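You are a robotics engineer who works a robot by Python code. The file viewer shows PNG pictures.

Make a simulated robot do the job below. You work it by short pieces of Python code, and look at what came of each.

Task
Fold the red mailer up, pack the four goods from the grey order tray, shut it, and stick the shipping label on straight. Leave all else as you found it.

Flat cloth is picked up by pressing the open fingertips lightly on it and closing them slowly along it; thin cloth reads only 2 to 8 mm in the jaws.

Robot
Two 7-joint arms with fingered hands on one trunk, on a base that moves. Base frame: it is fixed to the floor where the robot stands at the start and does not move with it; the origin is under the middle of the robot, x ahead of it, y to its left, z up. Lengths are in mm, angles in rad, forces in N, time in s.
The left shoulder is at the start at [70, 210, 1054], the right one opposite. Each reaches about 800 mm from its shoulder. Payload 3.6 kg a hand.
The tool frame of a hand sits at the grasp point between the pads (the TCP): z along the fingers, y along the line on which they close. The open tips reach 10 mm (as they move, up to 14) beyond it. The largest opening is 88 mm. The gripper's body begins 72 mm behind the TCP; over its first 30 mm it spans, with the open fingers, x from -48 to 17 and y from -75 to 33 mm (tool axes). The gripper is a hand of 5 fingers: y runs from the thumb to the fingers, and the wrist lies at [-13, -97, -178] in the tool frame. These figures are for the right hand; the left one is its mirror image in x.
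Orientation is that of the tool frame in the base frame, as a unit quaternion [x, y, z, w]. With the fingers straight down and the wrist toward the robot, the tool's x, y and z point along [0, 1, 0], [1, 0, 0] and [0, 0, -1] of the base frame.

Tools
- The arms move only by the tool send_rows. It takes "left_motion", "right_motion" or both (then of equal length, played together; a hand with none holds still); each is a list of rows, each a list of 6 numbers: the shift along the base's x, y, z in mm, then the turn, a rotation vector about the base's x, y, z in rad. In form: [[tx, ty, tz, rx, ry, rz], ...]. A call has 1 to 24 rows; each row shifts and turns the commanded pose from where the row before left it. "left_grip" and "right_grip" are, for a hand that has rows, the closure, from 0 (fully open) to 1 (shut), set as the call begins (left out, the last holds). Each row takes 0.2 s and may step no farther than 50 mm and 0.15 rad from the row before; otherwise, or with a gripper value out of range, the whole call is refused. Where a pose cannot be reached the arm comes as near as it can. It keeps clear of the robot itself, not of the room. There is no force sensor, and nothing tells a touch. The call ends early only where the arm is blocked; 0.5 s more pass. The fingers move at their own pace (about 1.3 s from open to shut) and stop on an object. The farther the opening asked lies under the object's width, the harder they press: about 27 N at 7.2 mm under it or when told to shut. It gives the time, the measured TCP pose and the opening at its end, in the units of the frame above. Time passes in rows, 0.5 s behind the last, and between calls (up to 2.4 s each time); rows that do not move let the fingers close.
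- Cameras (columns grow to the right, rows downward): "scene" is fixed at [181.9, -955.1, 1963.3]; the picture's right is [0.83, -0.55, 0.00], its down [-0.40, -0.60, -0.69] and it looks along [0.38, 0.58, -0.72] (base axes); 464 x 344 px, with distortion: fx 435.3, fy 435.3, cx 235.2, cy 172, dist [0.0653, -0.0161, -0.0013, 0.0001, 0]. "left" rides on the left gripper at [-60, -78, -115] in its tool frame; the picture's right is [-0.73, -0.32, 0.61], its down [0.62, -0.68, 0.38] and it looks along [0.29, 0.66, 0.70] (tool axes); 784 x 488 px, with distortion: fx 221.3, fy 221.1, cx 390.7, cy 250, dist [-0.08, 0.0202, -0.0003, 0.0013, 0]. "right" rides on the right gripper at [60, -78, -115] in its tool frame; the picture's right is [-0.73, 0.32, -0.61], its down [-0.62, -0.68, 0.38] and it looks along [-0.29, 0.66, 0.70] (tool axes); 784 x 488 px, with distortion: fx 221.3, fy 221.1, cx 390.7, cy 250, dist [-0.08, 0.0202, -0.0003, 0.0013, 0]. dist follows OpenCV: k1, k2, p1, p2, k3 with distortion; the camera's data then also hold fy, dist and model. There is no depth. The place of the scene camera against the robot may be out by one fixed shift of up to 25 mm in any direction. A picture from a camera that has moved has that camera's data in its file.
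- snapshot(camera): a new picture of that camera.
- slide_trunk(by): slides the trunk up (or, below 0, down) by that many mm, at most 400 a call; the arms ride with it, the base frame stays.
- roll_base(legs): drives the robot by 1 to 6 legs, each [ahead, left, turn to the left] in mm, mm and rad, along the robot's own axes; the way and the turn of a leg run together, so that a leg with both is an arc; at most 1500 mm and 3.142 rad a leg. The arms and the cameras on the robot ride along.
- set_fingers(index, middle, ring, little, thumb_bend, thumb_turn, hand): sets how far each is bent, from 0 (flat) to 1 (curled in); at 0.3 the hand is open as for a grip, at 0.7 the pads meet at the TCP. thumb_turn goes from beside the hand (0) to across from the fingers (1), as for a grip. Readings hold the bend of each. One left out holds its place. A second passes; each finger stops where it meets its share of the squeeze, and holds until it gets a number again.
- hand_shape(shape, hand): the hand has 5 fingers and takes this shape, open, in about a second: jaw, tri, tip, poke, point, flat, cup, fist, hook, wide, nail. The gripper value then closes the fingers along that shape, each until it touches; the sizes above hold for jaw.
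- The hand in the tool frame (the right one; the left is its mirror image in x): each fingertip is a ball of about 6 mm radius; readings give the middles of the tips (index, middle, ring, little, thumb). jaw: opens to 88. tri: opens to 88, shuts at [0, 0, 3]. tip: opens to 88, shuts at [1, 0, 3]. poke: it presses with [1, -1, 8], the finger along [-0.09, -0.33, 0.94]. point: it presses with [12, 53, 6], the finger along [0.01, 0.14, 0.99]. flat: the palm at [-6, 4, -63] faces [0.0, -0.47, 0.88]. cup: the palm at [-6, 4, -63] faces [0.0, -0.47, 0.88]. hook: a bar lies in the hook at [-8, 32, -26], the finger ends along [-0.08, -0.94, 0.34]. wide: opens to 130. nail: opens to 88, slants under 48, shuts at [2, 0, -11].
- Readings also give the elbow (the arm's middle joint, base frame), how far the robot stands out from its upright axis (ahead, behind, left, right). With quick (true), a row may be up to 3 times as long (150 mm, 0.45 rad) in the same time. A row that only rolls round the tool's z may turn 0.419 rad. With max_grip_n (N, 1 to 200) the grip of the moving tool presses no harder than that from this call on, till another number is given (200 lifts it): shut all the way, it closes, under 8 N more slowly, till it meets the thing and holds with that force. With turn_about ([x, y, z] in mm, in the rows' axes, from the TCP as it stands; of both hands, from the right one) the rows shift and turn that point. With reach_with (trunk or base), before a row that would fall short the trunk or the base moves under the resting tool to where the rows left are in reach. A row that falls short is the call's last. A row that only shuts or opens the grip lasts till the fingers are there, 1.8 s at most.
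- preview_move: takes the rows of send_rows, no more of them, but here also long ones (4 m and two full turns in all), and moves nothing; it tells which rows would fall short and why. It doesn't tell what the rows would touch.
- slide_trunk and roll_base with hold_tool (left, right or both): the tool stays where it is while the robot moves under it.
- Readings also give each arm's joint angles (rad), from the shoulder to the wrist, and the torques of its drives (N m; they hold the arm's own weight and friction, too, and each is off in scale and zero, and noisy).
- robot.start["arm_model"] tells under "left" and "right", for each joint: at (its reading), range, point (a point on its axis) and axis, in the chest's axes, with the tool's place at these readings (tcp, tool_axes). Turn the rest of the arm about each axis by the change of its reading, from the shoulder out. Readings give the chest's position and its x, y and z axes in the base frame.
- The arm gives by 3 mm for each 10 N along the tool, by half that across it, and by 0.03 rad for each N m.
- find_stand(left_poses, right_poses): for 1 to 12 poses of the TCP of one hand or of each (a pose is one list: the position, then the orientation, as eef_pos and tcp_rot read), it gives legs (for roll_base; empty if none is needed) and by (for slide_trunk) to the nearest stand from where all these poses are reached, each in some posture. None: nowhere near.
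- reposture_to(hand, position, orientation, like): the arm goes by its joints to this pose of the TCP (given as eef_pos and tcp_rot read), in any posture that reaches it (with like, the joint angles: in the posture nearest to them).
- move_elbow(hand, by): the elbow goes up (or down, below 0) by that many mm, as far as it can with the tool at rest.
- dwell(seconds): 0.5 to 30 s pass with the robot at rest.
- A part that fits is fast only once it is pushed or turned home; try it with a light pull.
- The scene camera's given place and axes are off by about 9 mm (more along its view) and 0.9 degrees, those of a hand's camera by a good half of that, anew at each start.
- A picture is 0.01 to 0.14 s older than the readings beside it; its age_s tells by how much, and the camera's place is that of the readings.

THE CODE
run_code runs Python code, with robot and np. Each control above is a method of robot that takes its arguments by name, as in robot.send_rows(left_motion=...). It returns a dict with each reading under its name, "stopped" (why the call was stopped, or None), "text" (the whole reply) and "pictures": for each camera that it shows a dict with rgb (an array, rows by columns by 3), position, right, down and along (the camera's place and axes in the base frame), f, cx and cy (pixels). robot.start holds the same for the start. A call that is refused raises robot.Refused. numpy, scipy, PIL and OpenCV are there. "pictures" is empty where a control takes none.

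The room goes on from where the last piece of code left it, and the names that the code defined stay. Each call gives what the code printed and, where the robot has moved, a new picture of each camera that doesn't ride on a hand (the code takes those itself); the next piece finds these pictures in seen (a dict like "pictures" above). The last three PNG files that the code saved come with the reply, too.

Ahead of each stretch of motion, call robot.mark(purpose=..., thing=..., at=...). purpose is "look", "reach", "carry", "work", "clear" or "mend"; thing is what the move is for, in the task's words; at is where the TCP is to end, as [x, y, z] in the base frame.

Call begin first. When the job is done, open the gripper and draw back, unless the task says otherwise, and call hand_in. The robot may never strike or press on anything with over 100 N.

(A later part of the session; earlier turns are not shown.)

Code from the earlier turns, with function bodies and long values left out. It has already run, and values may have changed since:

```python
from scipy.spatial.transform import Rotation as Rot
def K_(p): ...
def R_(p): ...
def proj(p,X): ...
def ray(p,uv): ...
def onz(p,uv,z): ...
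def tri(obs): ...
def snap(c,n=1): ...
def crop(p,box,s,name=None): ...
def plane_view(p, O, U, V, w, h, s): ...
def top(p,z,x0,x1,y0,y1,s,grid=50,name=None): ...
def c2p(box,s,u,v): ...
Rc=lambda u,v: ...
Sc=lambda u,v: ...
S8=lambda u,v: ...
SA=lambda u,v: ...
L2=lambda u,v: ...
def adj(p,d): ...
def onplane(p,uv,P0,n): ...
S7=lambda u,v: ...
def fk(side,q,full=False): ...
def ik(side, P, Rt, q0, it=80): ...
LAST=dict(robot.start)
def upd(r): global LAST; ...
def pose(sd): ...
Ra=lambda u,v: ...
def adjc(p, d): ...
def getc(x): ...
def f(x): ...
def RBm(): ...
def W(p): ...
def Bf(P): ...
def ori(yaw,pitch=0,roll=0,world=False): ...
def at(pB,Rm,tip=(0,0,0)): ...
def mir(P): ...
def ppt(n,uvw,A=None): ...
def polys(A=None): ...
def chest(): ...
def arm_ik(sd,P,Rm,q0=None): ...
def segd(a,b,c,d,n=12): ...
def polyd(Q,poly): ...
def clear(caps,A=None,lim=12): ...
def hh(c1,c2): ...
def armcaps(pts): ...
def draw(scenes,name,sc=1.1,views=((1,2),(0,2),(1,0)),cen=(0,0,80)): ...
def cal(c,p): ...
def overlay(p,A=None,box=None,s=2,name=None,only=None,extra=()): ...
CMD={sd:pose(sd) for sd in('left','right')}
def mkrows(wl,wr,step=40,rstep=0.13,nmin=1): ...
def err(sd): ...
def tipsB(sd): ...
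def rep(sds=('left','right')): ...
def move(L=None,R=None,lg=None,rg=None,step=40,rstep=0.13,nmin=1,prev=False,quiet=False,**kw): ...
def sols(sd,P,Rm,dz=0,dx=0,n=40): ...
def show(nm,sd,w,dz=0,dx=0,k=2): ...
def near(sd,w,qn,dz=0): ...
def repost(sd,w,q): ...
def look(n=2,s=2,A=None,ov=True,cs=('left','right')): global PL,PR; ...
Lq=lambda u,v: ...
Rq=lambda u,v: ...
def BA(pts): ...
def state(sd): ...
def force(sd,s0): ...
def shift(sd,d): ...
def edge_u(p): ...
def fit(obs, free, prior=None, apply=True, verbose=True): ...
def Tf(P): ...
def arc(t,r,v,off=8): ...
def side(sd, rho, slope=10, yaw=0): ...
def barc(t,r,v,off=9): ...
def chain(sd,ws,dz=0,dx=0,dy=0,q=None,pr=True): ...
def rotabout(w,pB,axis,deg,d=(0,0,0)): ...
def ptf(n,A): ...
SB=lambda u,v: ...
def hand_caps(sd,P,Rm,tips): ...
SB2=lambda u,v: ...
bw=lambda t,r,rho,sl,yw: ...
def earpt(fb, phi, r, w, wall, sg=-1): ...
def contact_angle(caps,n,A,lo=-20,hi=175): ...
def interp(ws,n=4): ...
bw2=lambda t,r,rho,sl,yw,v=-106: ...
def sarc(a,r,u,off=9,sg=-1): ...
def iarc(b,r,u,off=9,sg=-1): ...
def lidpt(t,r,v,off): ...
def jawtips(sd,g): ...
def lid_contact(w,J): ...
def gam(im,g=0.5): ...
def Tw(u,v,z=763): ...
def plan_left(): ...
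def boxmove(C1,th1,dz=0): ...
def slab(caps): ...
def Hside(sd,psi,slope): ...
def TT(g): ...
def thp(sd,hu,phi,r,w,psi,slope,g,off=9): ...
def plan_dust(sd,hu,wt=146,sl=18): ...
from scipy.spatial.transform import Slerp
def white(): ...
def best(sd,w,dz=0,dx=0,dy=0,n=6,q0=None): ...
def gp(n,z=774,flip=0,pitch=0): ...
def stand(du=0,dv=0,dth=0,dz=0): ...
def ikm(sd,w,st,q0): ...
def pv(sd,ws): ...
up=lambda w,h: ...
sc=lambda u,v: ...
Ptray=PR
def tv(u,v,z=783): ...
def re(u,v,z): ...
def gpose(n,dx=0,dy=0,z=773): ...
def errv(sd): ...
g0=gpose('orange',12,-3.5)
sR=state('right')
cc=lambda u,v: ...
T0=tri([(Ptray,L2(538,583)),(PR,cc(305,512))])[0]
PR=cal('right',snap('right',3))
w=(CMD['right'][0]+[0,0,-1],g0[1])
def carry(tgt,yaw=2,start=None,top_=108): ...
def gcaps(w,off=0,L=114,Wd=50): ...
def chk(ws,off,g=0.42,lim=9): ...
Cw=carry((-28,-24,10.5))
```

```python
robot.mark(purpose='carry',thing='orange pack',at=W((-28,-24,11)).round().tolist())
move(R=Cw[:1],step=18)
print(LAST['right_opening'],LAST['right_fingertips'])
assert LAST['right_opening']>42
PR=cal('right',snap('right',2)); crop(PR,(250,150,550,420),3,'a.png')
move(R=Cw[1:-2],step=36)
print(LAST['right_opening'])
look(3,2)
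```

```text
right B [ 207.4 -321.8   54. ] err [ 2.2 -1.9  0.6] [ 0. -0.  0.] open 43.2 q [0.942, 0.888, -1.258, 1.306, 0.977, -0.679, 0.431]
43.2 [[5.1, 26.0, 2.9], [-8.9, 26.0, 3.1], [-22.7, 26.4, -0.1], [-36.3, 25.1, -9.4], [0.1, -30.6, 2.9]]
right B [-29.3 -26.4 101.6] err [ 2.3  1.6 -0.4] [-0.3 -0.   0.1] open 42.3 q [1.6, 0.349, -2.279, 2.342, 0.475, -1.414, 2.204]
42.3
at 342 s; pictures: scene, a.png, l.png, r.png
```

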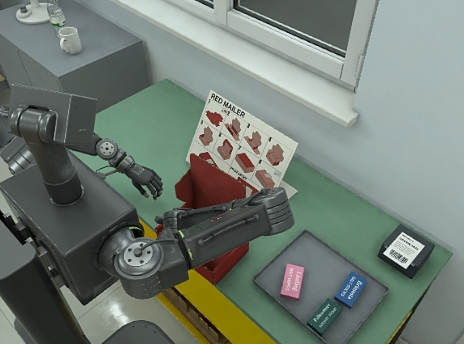

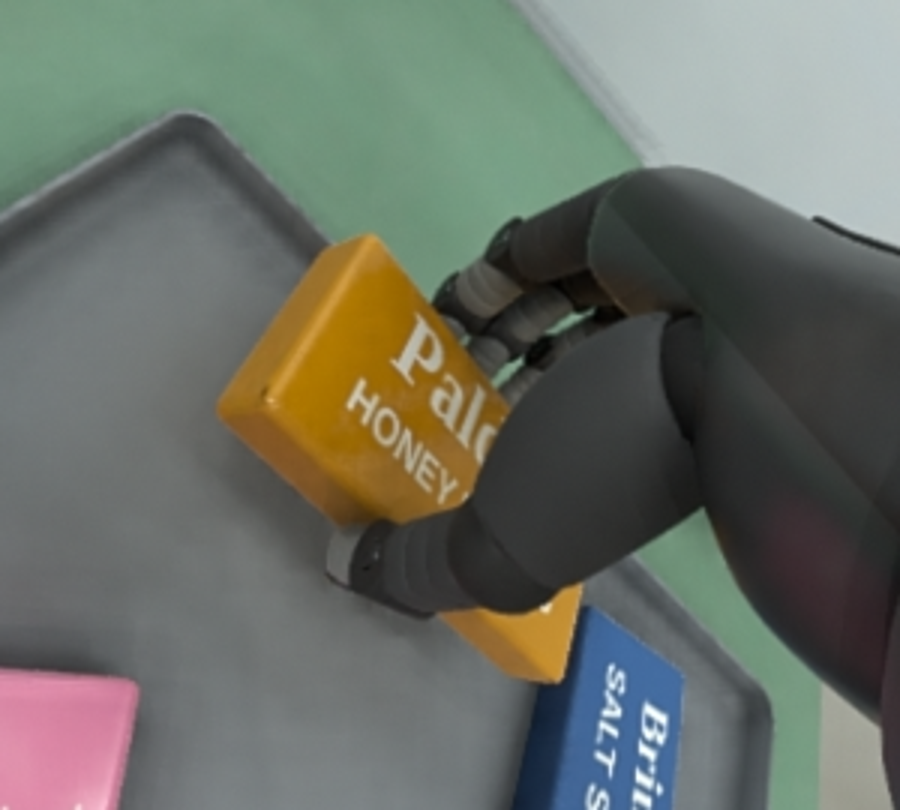

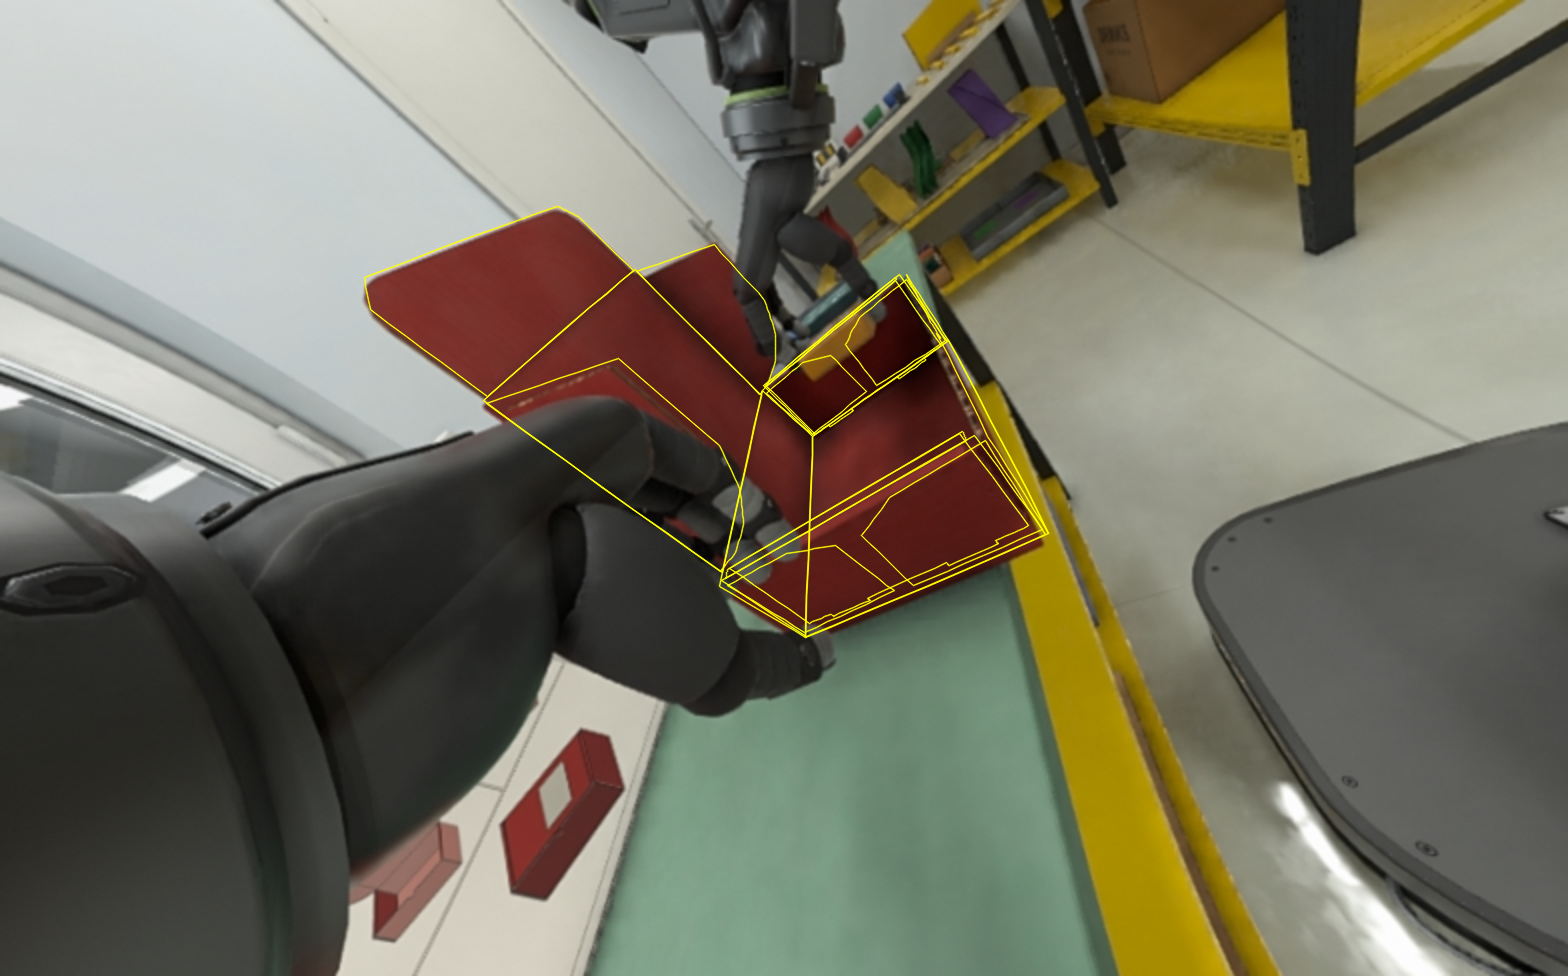

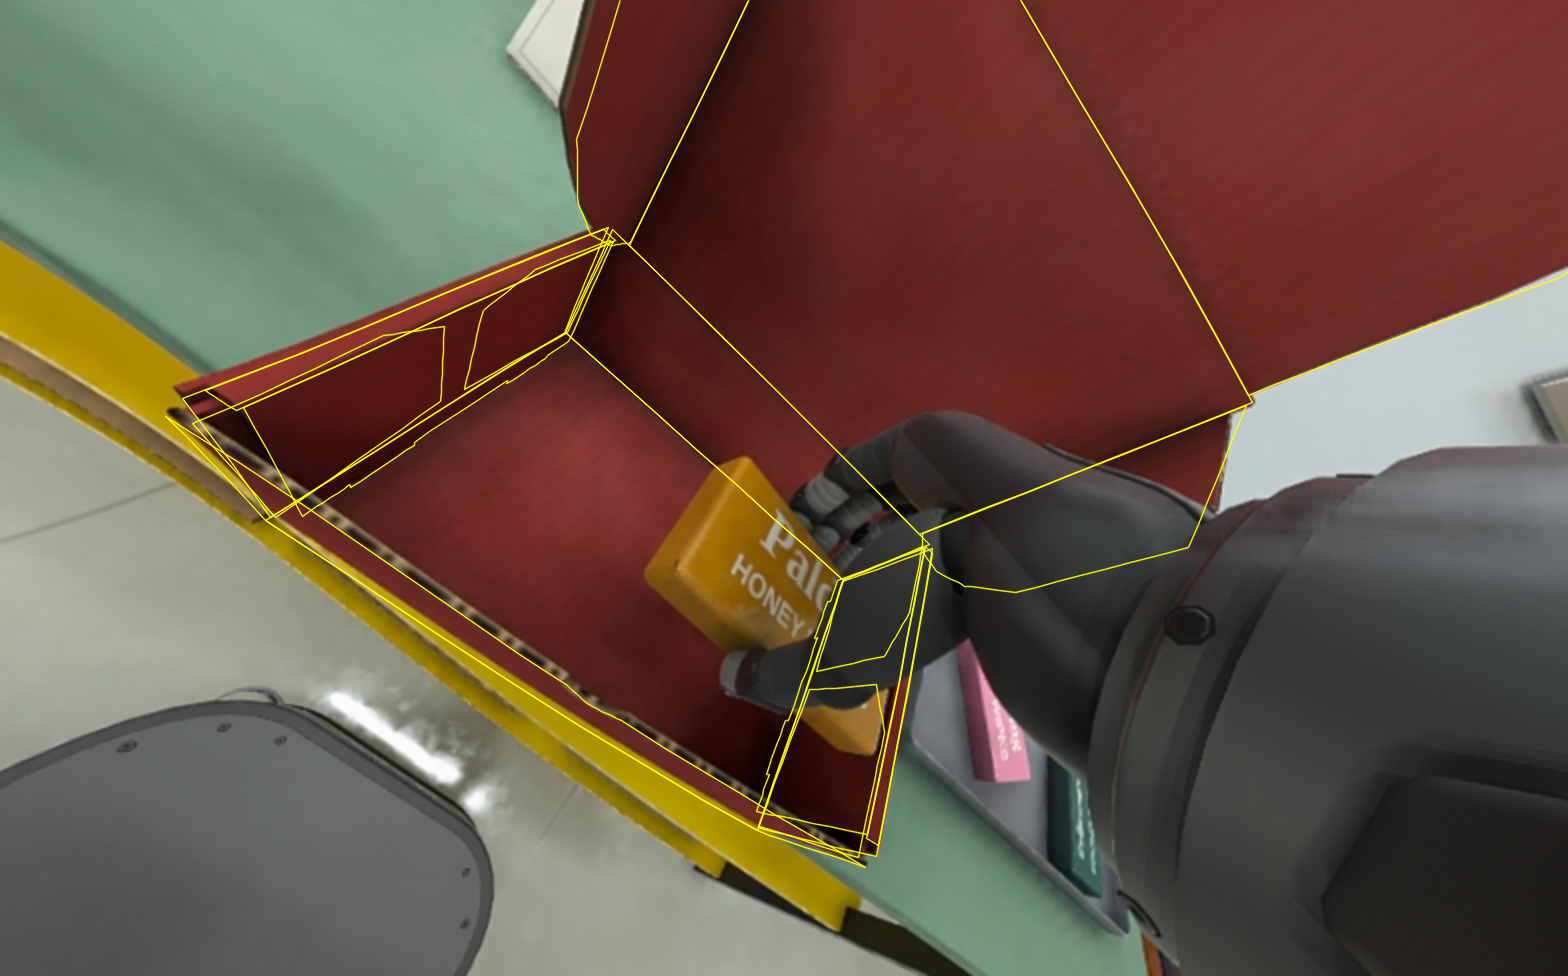

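```python
sR=state('right')
move(R=[at((-29,-24,50),ori(2,0)),at((-29,-24,24),ori(2,0))],step=22,quiet=True)
move(R=[at((-29,-24,11),ori(2,0))],step=6)
print(force('right',sR),tipsB('right'))
look(2,2,cs=('right',))
```

```text
right B [-27.6 -23.8  12.8] err [1.4 0.2 1.8] [-0.4 -0.   0.1] open 42.4 q [1.388, 0.283, -2.375, 2.105, 0.29, -1.346, 2.244]
(array([-0. ,  0.2,  3.4]), array([  2.1,   2.2, -88.6])) [[ -1.7 -19.6   9.6]
 [ -0.7 -32.3   9.4]
 [ -1.3 -46.7  11.8]
 [ -5.6 -57.9  23.3]
 [-58.6 -24.9   9.4]]
at 344 s; pictures: scene, r.png
```

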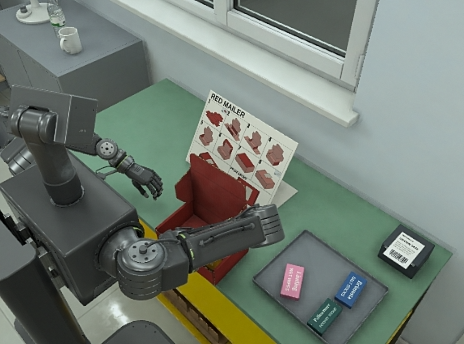

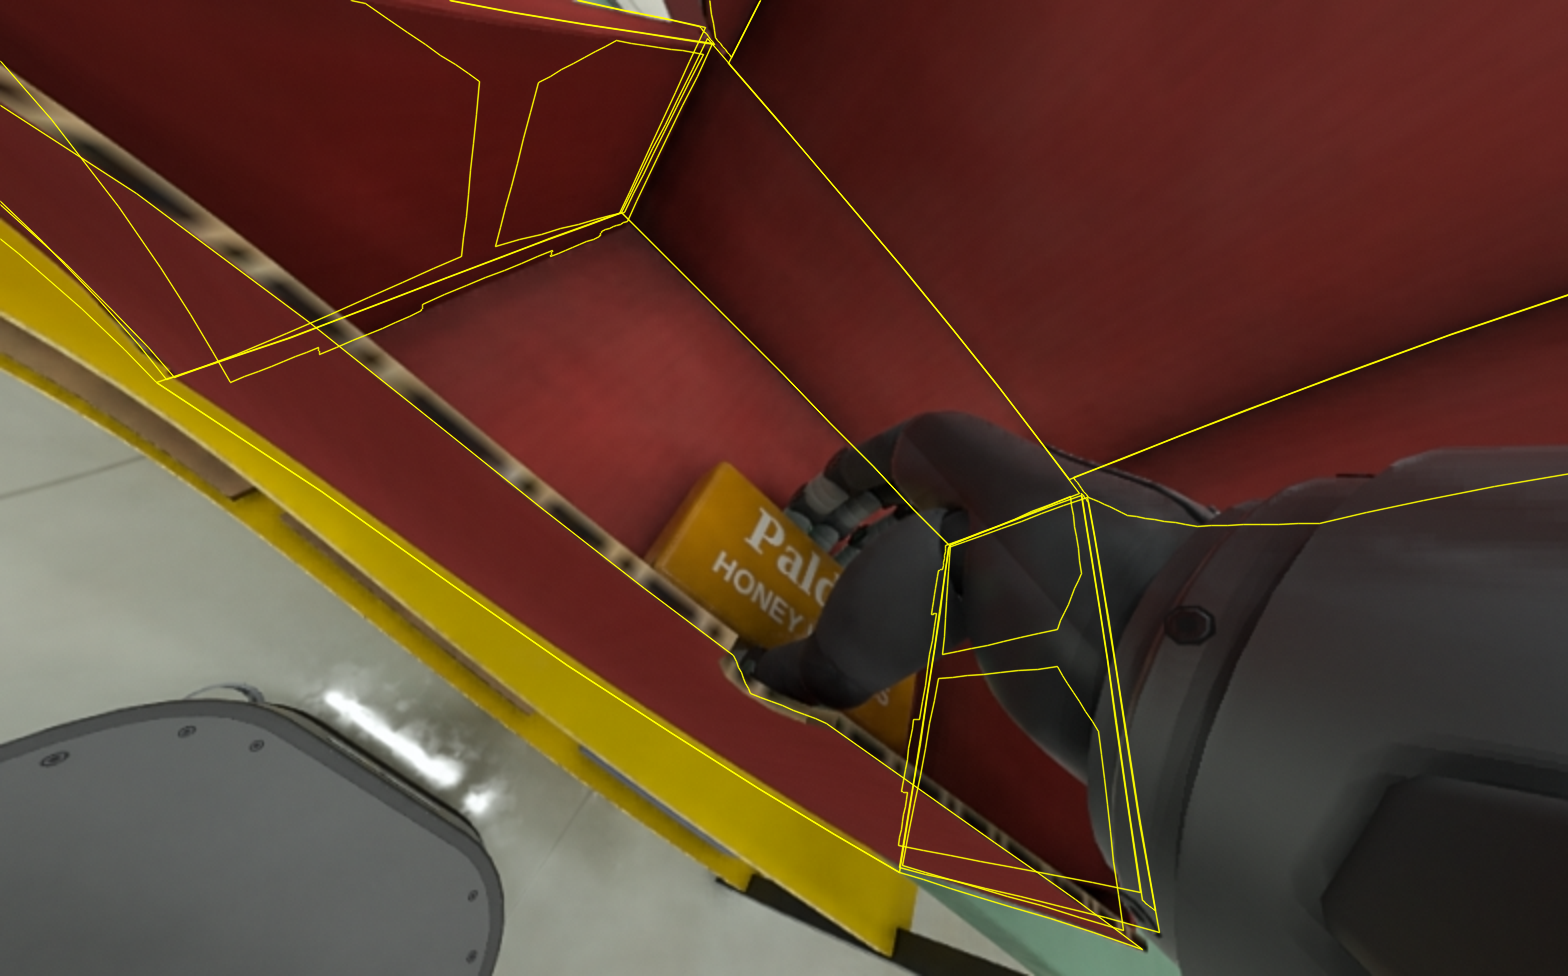

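```python
def outway(gpo,start=None,h=62):
    s=Bf((start or CMD['right'])[0])
    a=[at((s[0],s[1],s[2]+1),ori(2,0)),at((s[0],s[1],max(60,s[2]+35)),ori(2,0)),at((min(s[0],-40),s[1]*0.5-40,100),ori(2,2)),at((-46,-160,104),ori(0,2))]
    e=(gpo[0]+[0,0,h],gpo[1]); sl=Slerp([0,1],Rot.from_matrix(np.array([a[-1][1],e[1]])))
    return a+[((a[-1][0]+e[0])/2+[0,0,8],sl(0.5).as_matrix()),e]
g0=gpose('pink',3,0,z=772.5)
Ow=outway(g0)
print(pv('right',Ow+[g0]))
for w in interp(Ow,3):
    c={k:v for k,v in clear(hand_caps('right',*w,jawtips('right',.3)),lim=9).items() if k[1] not in('base','table')}
    if c: print(Bf(w[0]).round(),c)
out=chain('right',interp(Ow+[g0],2))
```

```text
every row is in reach
right fingertips at the last pose, as now bent (base frame): [[723.0, -467.0, 771.0], [713.0, -475.0, 771.0], [702.0, -485.0, 773.0], [691.0, -489.0, 784.0], [682.0, -427.0, 771.0]]
[-29. -24.  28.] {('th', 'front'): 8}
[-29. -24.  44.] {('th', 'front'): 9}
[-36. -43.  87.] {('t4', 'front'): 8}
[-42. -88. 101.] {('f2', 'duR'): 7, ('t2', 'duR'): 8}
[ 1.44  0.31 -2.35  2.18  0.33 -1.37  2.24] err 0.0 0.0 mg 0.05 elb [   55. -1127.] 1145.0 wr [ -51. -912.] 977.0
[ 1.5   0.32 -2.32  2.24  0.38 -1.39  2.22] err 0.0 0.0 mg 0.03 elb [   57. -1131.] 1162.0 wr [ -51. -912.] 1001.0
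[ 1.55  0.36 -2.34  2.33  0.37 -1.41  2.24] err 0.1 0.0 mg 0.0 elb [   56. -1144.] 1179.0 wr [ -58. -927.] 1019.0
[ 1.66  0.36 -2.41  2.41  0.37 -1.41  2.31] err 0.0 0.0 mg 0.0 elb [   57. -1145.] 1209.0 wr [ -66. -942.] 1037.0
[ 1.73  0.54 -2.55  2.48  0.24 -1.34  2.29] err 0.1 0.0 mg 0.01 elb [   35. -1198.] 1225.0 wr [ -64. -994.] 1039.0
[ 1.72  0.88 -2.57  2.51  0.12 -1.24  2.05] err 0.4 0.0 mg 0.0 elb [  -27. -1282.] 1211.0 wr [  -63. -1046.] 1041.0
[ 1.72  0.91 -2.5   2.41  0.29 -1.28  2.16] err 0.1 0.0 mg 0.07 elb [  -32. -1286.] 1212.0 wr [  -29. -1051.] 1038.0
[ 1.71  0.91 -2.42  2.28  0.47 -1.32  2.25] err 0.0 0.0 mg 0.1 elb [  -31. -1286.] 1211.0 wr [   12. -1056.] 1035.0
[ 1.67  0.88 -2.35  2.09  0.65 -1.33  2.34] err 0.0 0.0 mg 0.08 elb [  -23. -1278.] 1205.0 wr [   62. -1065.] 1024.0
[ 1.62  0.83 -2.29  1.85  0.84 -1.34  2.4 ] err 0.1 0.0 mg 0.08 elb [  -12. -1266.] 1196.0 wr [  118. -1078.] 1012.0
[ 1.54  0.79 -2.3   1.78  0.8  -1.29  2.43] err 0.0 0.0 mg 0.12 elb [   -5. -1257.] 1179.0 wr [  118. -1078.] 981.0
[ 1.47  0.74 -2.3   1.7   0.77 -1.24  2.47] err 0.0 0.0 mg 0.17 elb [    1. -1246.] 1160.0 wr [  118. -1078.] 950.0
at 344 s; pictures: scene
```

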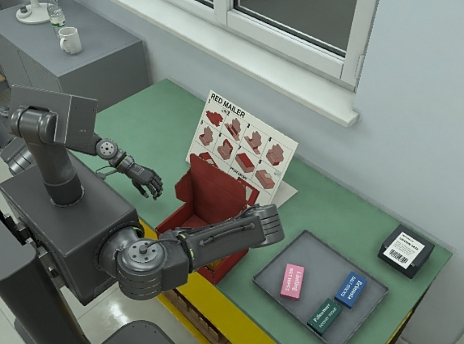

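```python
def outway(gpo,start=None,h=62):
    s=Bf((start or CMD['right'])[0])
    a=[at((s[0],s[1],s[2]+1),ori(2,0)),at((s[0],s[1],max(70,s[2]+35)),ori(2,0)),at((-46,min(s[1]*0.3-45,-30),103),ori(2,2)),at((-47,-160,104),ori(0,2))]
    e=(gpo[0]+[0,0,h],gpo[1]); sl=Slerp([0,1],Rot.from_matrix(np.array([a[-1][1],e[1]])))
    return a+[((a[-1][0]+e[0])/2+[0,0,8],sl(0.5).as_matrix()),e]
Ow=outway(g0,h=45)
robot.mark(purpose='clear',thing='orange pack',at=Ow[1][0].round().tolist())
move(R=Ow[:2],rg=0.28,step=30,quiet=True)
print(LAST['right_opening'])
PR=cal('right',snap('right',2)); overlay(PR,s=2,name='a.png',only=['base'])
Pin=PR
robot.mark(purpose='reach',thing='pink pack from the grey order tray',at=g0[0].round().tolist())
move(R=Ow[2:],step=38)
look(4,2,ov=False,cs=('right',))
top(PR,777,620,940,-660,-340,4,name='b.png');
```

```text
63.2
right B [ -46.7 -117.2  105.5] err [-126.7  185.9   51. ] [-1.  -2.  66.6] open 63.2 q [1.747, 0.595, -2.571, 2.515, 0.208, -1.333, 2.264]
at 347 s; pictures: scene, a.png, r.png, b.png
```

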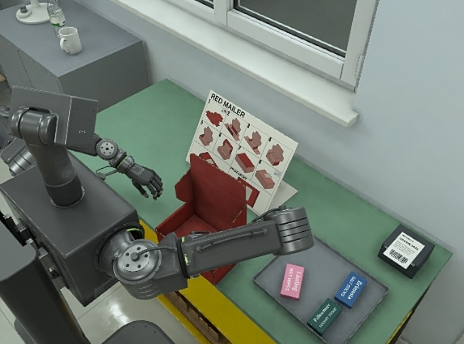

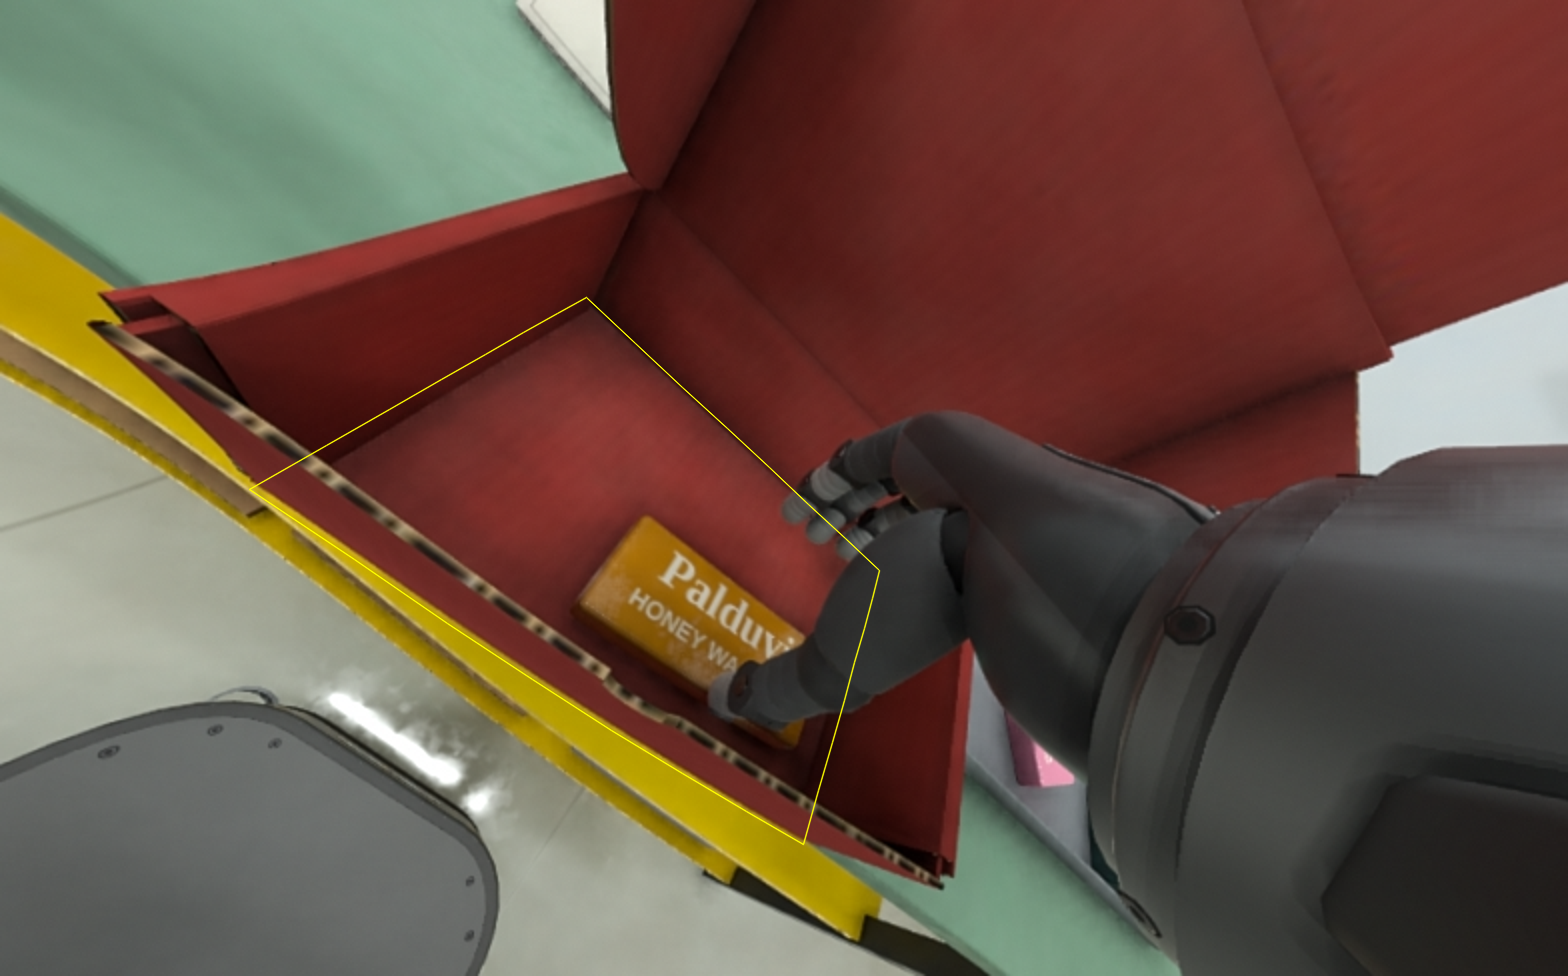

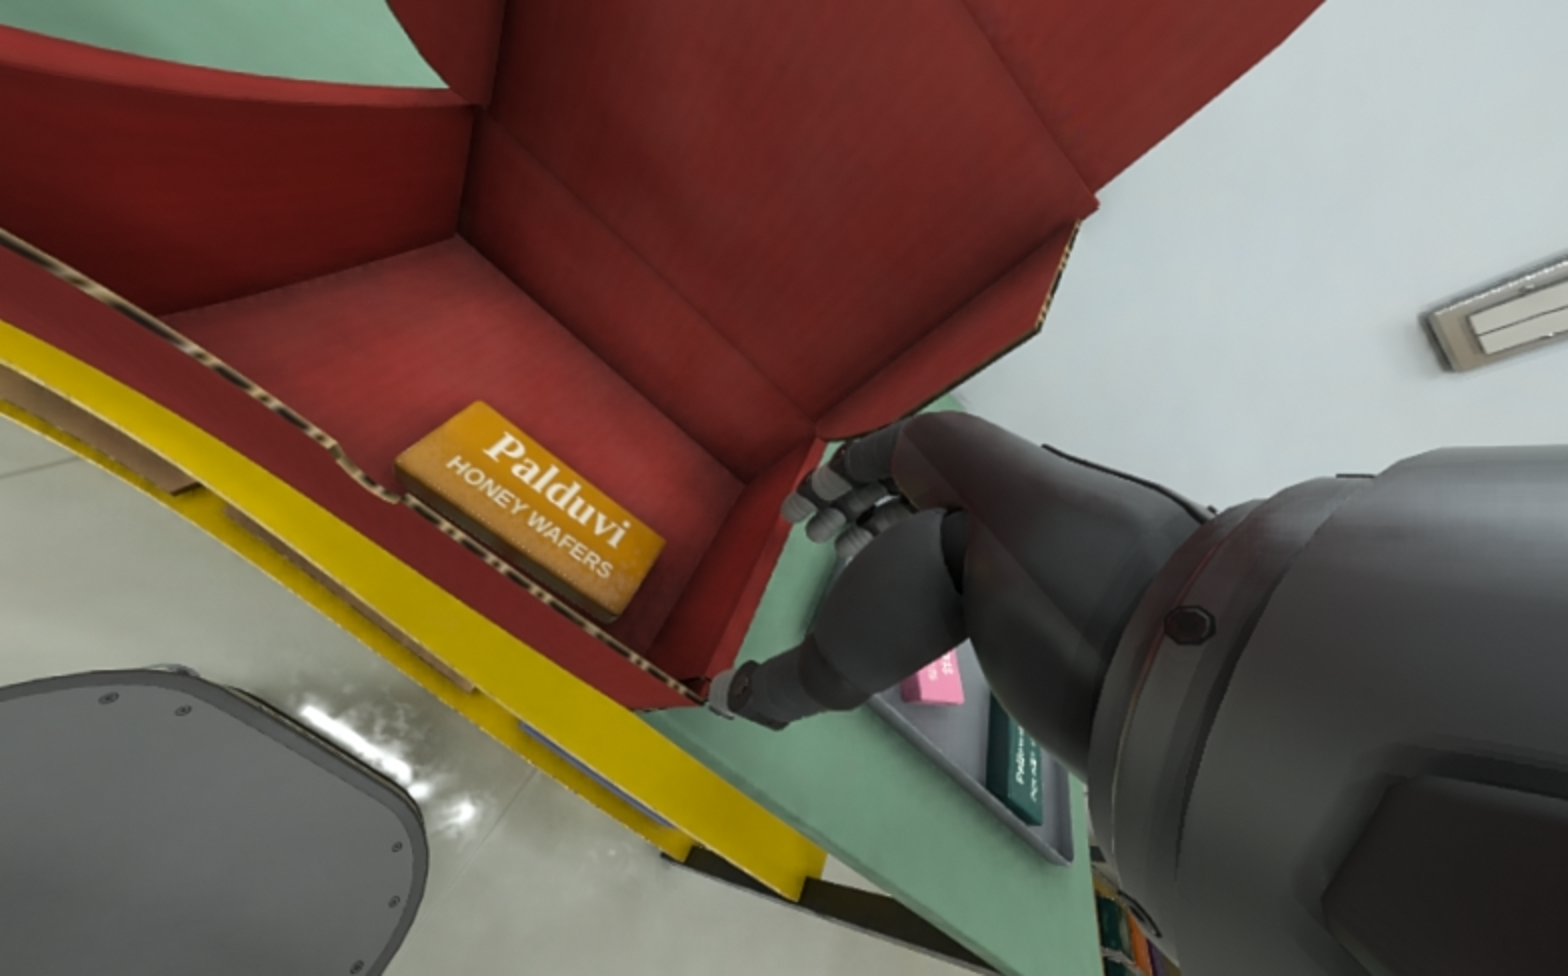

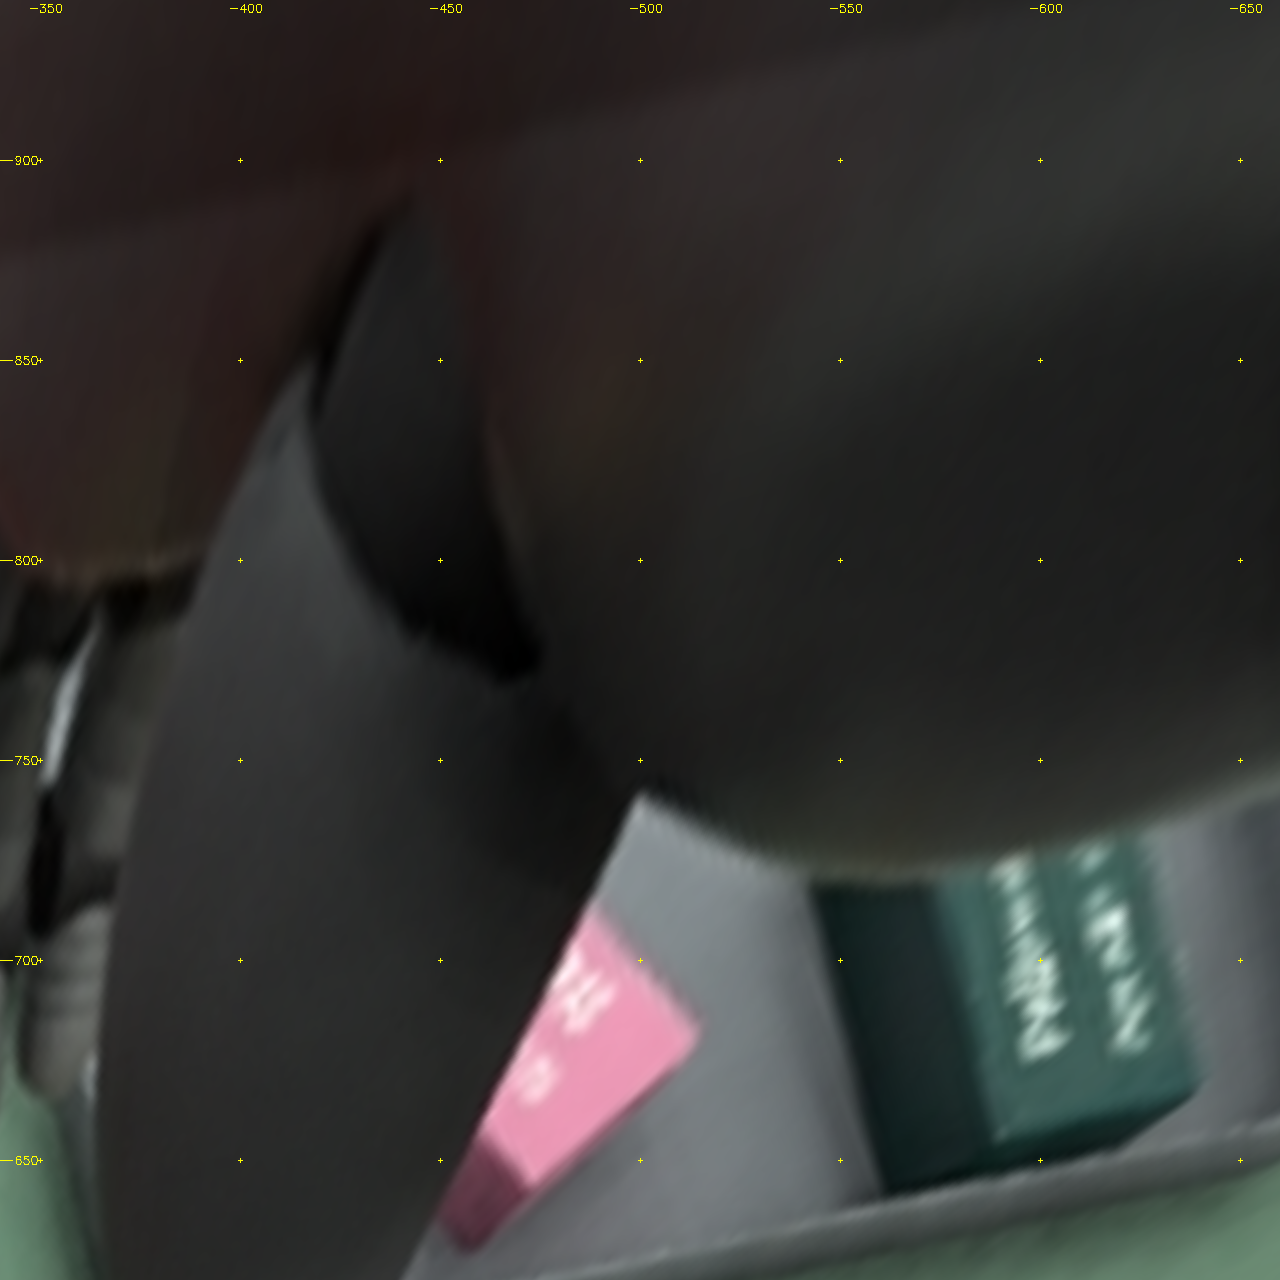

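```python
print(LAST['stopped']); t=LAST['text']; print(t[:120]); print(t[-900:])
CMD['right']=pose('right')
for cand in ([at((-38,-165,96),ori(-8,0)),at((10,-230,80),ori(-35,0)),Ow[-1],g0],[at((-44,-160,98),ori(-10,-2)),at((5,-225,85),ori(-35,0)),Ow[-1],g0]):
    print(pv('right',cand)[:300])
    chain('right',interp([CMD['right']]+cand,2))
    for w in interp([CMD['right']]+cand,4):
        c={k:v for k,v in clear(hand_caps('right',*w,jawtips('right',.3)),lim=10).items() if k[1] not in('base','table')}
        if c: print(Bf(w[0]).round(),c)
```

```text
None
clock: 347.0
left_eef_pos: [456.9, 4.7, 887.9]
left_tcp_rot: [0.949, 0.272, 0.042, 0.151]
left_opening: 23.9
left_shape:
]
right_tcp_rot: [0.587, 0.809, 0.016, 0.009]
right_opening: 63.2
right_shape: jaw
right_bend: [0.42, 0.42, 0.41, 0.41, 0.41, 0.99]
right_fingertips: [[5.7, 36.9, 3.5], [-8.9, 37.3, 3.3], [-22.5, 38.3, -0.5], [-35.9, 39.2, -11.7], [0.0, -38.4, 3.8]]
right_joint angles: [1.747, 0.595, -2.571, 2.515, 0.208, -1.333, 2.264]
right_joint torques: [10.17, -1.71, 3.3, 1.69, -0.17, -0.26, -0.11]
right_elbow: [564.3, -536.4, 1228.4]
right hand out of reach, approached as far as the arm can: row 4 (row 4: joint 3, 4 at its end (1 is at the shoulder); short by 10.0 mm and 0.0 rad)
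right joints allow a turn about the tool's z of: [0.0, -1.047]
trunk travel left (down, up): [-740.0, 200.0]
robot x, y, heading: [156.2, -251.9, 0.222]
stands out: [409.0, 267.0, 580.0, 443.0]
chest position: [159.3, -249.7, 1203.6]
chest axes: [[0.9749, 0.2226, -0.0019], [-0.2226, 0.9749, -0.0009], [0.0016, 0.0013, 1.0]]
every row is in reach
right fingertips at the last pose, as now bent (base frame): [[732.0, -471.0, 767.0], [721.0, -481.0, 767.0], [711.0, -491.0, 770.0], [702.0, -500.0, 782.0], [678.0, -418.0, 767.0]]
[ 1.74  0.72 -2.57  2.49  0.22 -1.3   2.21] err 0.0 0.0 mg 0.0 elb [    6. -1243.] 1220.0 wr [  -59. -1021.] 1040.0
[ 1.73  0.81 -2.56  2.47  0.24 -1.27  2.18] err 0.0 0.0 mg 0.0 elb [  -12. -1265.] 1216.0 wr [  -51. -1037.] 1037.0
[ 1.72  0.84 -2.52  2.37  0.36 -1.3   2.26] err 0.0 0.0 mg 0.05 elb [  -18. -1271.] 1213.0 wr [  -23. -1044.] 1029.0
[ 1.7   0.86 -2.47  2.25  0.49 -1.31  2.34] err 0.0 0.0 mg 0.09 elb [  -21. -1274.] 1209.0 wr [   10. -1052.] 1021.0
[ 1.66  0.83 -2.41  2.06  0.66 -1.3   2.4 ] err 0.0 0.0 mg 0.11 elb [  -15. -1268.] 1203.0 wr [   61. -1063.] 1008.0
[ 1.61  0.79 -2.34  1.82  0.84 -1.29  2.44] err 0.1 0.0 mg 0.13 elb [   -5. -1256.] 1193.0 wr [  118. -1078.] 995.0
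[ 1.55  0.76 -2.35  1.76  0.81 -1.25  2.46] err 0.0 0.0 mg 0.16 elb [   -0. -1249.] 1179.0 wr [  118. -1078.] 973.0
[ 1.5   0.72 -2.35  1.7   0.79 -1.22  2.49] err 0.0 0.0 mg 0.2 elb [    4. -1242.] 1165.0 wr [  118. -1078.] 950.0
every row is in reach
right fingertips at the last pose, as now bent (base frame): [[732.0, -472.0, 767.0], [721.0, -481.0, 767.0], [711.0, -491.0, 770.0], [702.0, -500.0, 782.0], [678.0, -418.0, 767.0]]
[ 1.75  0.69 -2.57  2.5   0.25 -1.3   2.24] err 0.0 0.0 mg 0.0 elb [   10. -1237.] 1223.0 wr [  -60. -1018.] 1042.0
[ 1.76  0.76 -2.57  2.48  0.31 -1.28  2.23] err 0.0 0.0 mg 0.0 elb [   -4. -1255.] 1223.0 wr [  -51. -1029.] 1042.0
[ 1.75  0.81 -2.54  2.39  0.4  -1.3   2.3 ] err 0.0 0.0 mg 0.03 elb [  -12. -1264.] 1220.0 wr [  -26. -1038.] 1034.0
[ 1.73  0.83 -2.5   2.28  0.5  -1.32  2.37] err 0.0 0.0 mg 0.07 elb [  -16. -1269.] 1216.0 wr [    5. -1048.] 1026.0
[ 1.69  0.82 -2.44  2.07  0.67 -1.3   2.43] err 0.1 0.0 mg 0.12 elb [  -12. -1264.] 1209.0 wr [   58. -1061.] 1011.0
[ 1.63  0.77 -2.38  1.82  0.85 -1.27  2.45] err 0.1 0.0 mg 0.15 elb [   -2. -1253.] 1197.0 wr [  118. -1078.] 995.0
[ 1.57  0.74 -2.38  1.76  0.82 -1.24  2.48] err 0.0 0.0 mg 0.18 elb [    3. -1246.] 1183.0 wr [  118. -1078.] 973.0
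[ 1.51  0.71 -2.38  1.7   0.8  -1.2   2.5 ] err 0.0 0.0 mg 0.18 elb [    7. -1238.] 1169.0 wr [  118. -1078.] 950.0
at 347 s; pictures: scene
```

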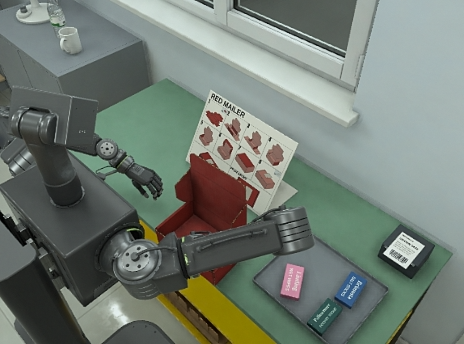

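```python
import re as _re
def sync(sd):
    r=robot.preview_move(**{sd+'_motion':[[0,0,0,0,0,0]]}); m=_re.search(r'\(base frame\): (\[\[.*\]\])',r['text'])
    T=np.array(eval(m.group(1))); P,Rm=pose(sd); d=(T-(P+np.array(LAST[sd+'_fingertips'])@Rm.T)).mean(0); CMD[sd]=(P+d,Rm); return d.round(1)
print(sync('right'))
gP=gpose('pink',3,0,772.5); gB=gpose('blue',3,0,772.5); gG=gpose('green',3,0,772.5)
def trip(g,tgt): 
    return [up(g,45),g]+carry(tgt,start=g)+[at(tgt,ori(2,0))]
for dz in (0,50,90):
    seq=[CMD['right'],at((-44,-165,102),ori(-5,0))]
    for g,tgt in ((gP,(24,36,11)),(gB,(24,36,27)),(gG,(-29,-32,26))):
        t=trip(g,tgt); seq+=t+outway(g,start=t[-1])[1:4]
    out=chain('right',interp(seq,2),dz=dz,pr=False)
    print(dz,' '.join(('%.2f'%o[3] if o[1]<1 else 'X%d'%o[1]) for o in out[1::2]))
    print('  max q4',max(o[0][3] for o in out).round(2),'min q4',min(o[0][3] for o in out).round(2),'maxerr',max(o[1] for o in out).round(1))
```

```text
[ 2.7  2.7 -2. ]
0 0.00 0.12 0.18 0.12 0.05 0.00 0.01 0.01 0.11 0.14 0.16 0.09 0.00 X1 0.26 0.28 0.26 0.00 0.01 0.01 0.01 0.09 0.12 0.14 0.09 0.00 X1 0.14 0.22 0.14 0.02 0.00 0.01 0.00 0.03 0.06 0.07 0.03 0.00 X1
  max q4 2.51 min q4 0.79 maxerr 1.2
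50 0.00 0.17 0.25 0.17 0.07 0.00 0.05 0.02 0.13 0.18 0.20 0.11 0.00 0.01 0.33 0.34 0.33 0.02 0.00 0.04 0.02 0.11 0.15 0.17 0.11 0.00 0.01 0.21 0.30 0.21 0.07 0.00 0.05 0.00 0.04 0.09 0.10 0.04 0.00 0.01
  max q4 2.38 min q4 0.38 maxerr 0.1
90 0.01 0.23 0.31 0.23 0.08 0.00 0.09 0.07 0.19 0.25 0.27 0.17 0.00 0.01 0.39 X26 0.03 0.00 0.00 0.09 0.07 0.16 0.22 0.24 0.17 0.00 0.01 0.28 0.33 0.29 0.08 0.00 0.09 0.04 0.09 0.14 0.16 0.09 0.00 0.07
  max q4 2.26 min q4 0.35 maxerr 26.9
at 347 s; pictures: scene
```

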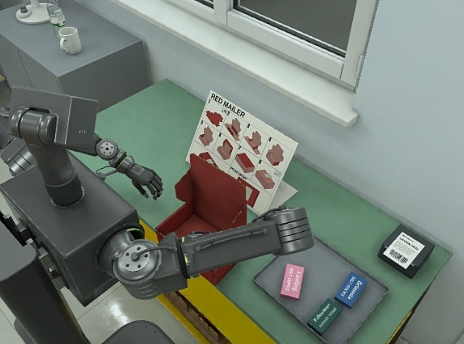

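```python
_move0=move
def move(L=None,R=None,**kw):
    r=_move0(L=L,R=R,**kw)
    if 'out of reach' in r['text'] or r['stopped']:
        print('SHORT:',[l for l in r['text'].split('\n') if 'reach' in l],r['stopped'])
        for sd,w in(('left',L),('right',R)):
            if w: sync(sd)
        raise RuntimeError('short')
    return r
robot.mark(purpose='reach',thing='pink pack from the grey order tray',at=gP[0].round().tolist())
upd(robot.slide_trunk(by=35)); print(sync('left'),sync('right'))
way=[at((-42,-170,125),ori(-8,0)),at((10,-235,95),ori(-36,0)),up(gP,40)]
for w in interp([CMD['right']]+way,4):
    c={k:v for k,v in clear(hand_caps('right',*w,jawtips('right',.3)),lim=8).items() if k[1] not in('base','table')}
    if c: print(Bf(w[0]).round(),c)
move(R=way,rg=0.22,step=38)
look(4,2,ov=False,cs=('right',))
top(PR,777,620,940,-660,-340,4,name='b.png');
```

```text
[ 0.2 -1.  -0.3] [ 0.4 -1.   1.3]
right B [  80.7 -303.5   47.2] err [ 0.8 -0.4 -2.3] [-0.1  0.3 -0.3] open 68.5 q [1.398, 0.787, -2.182, 1.712, 0.74, -1.307, 2.405]
at 351 s; pictures: scene, r.png, b.png
```

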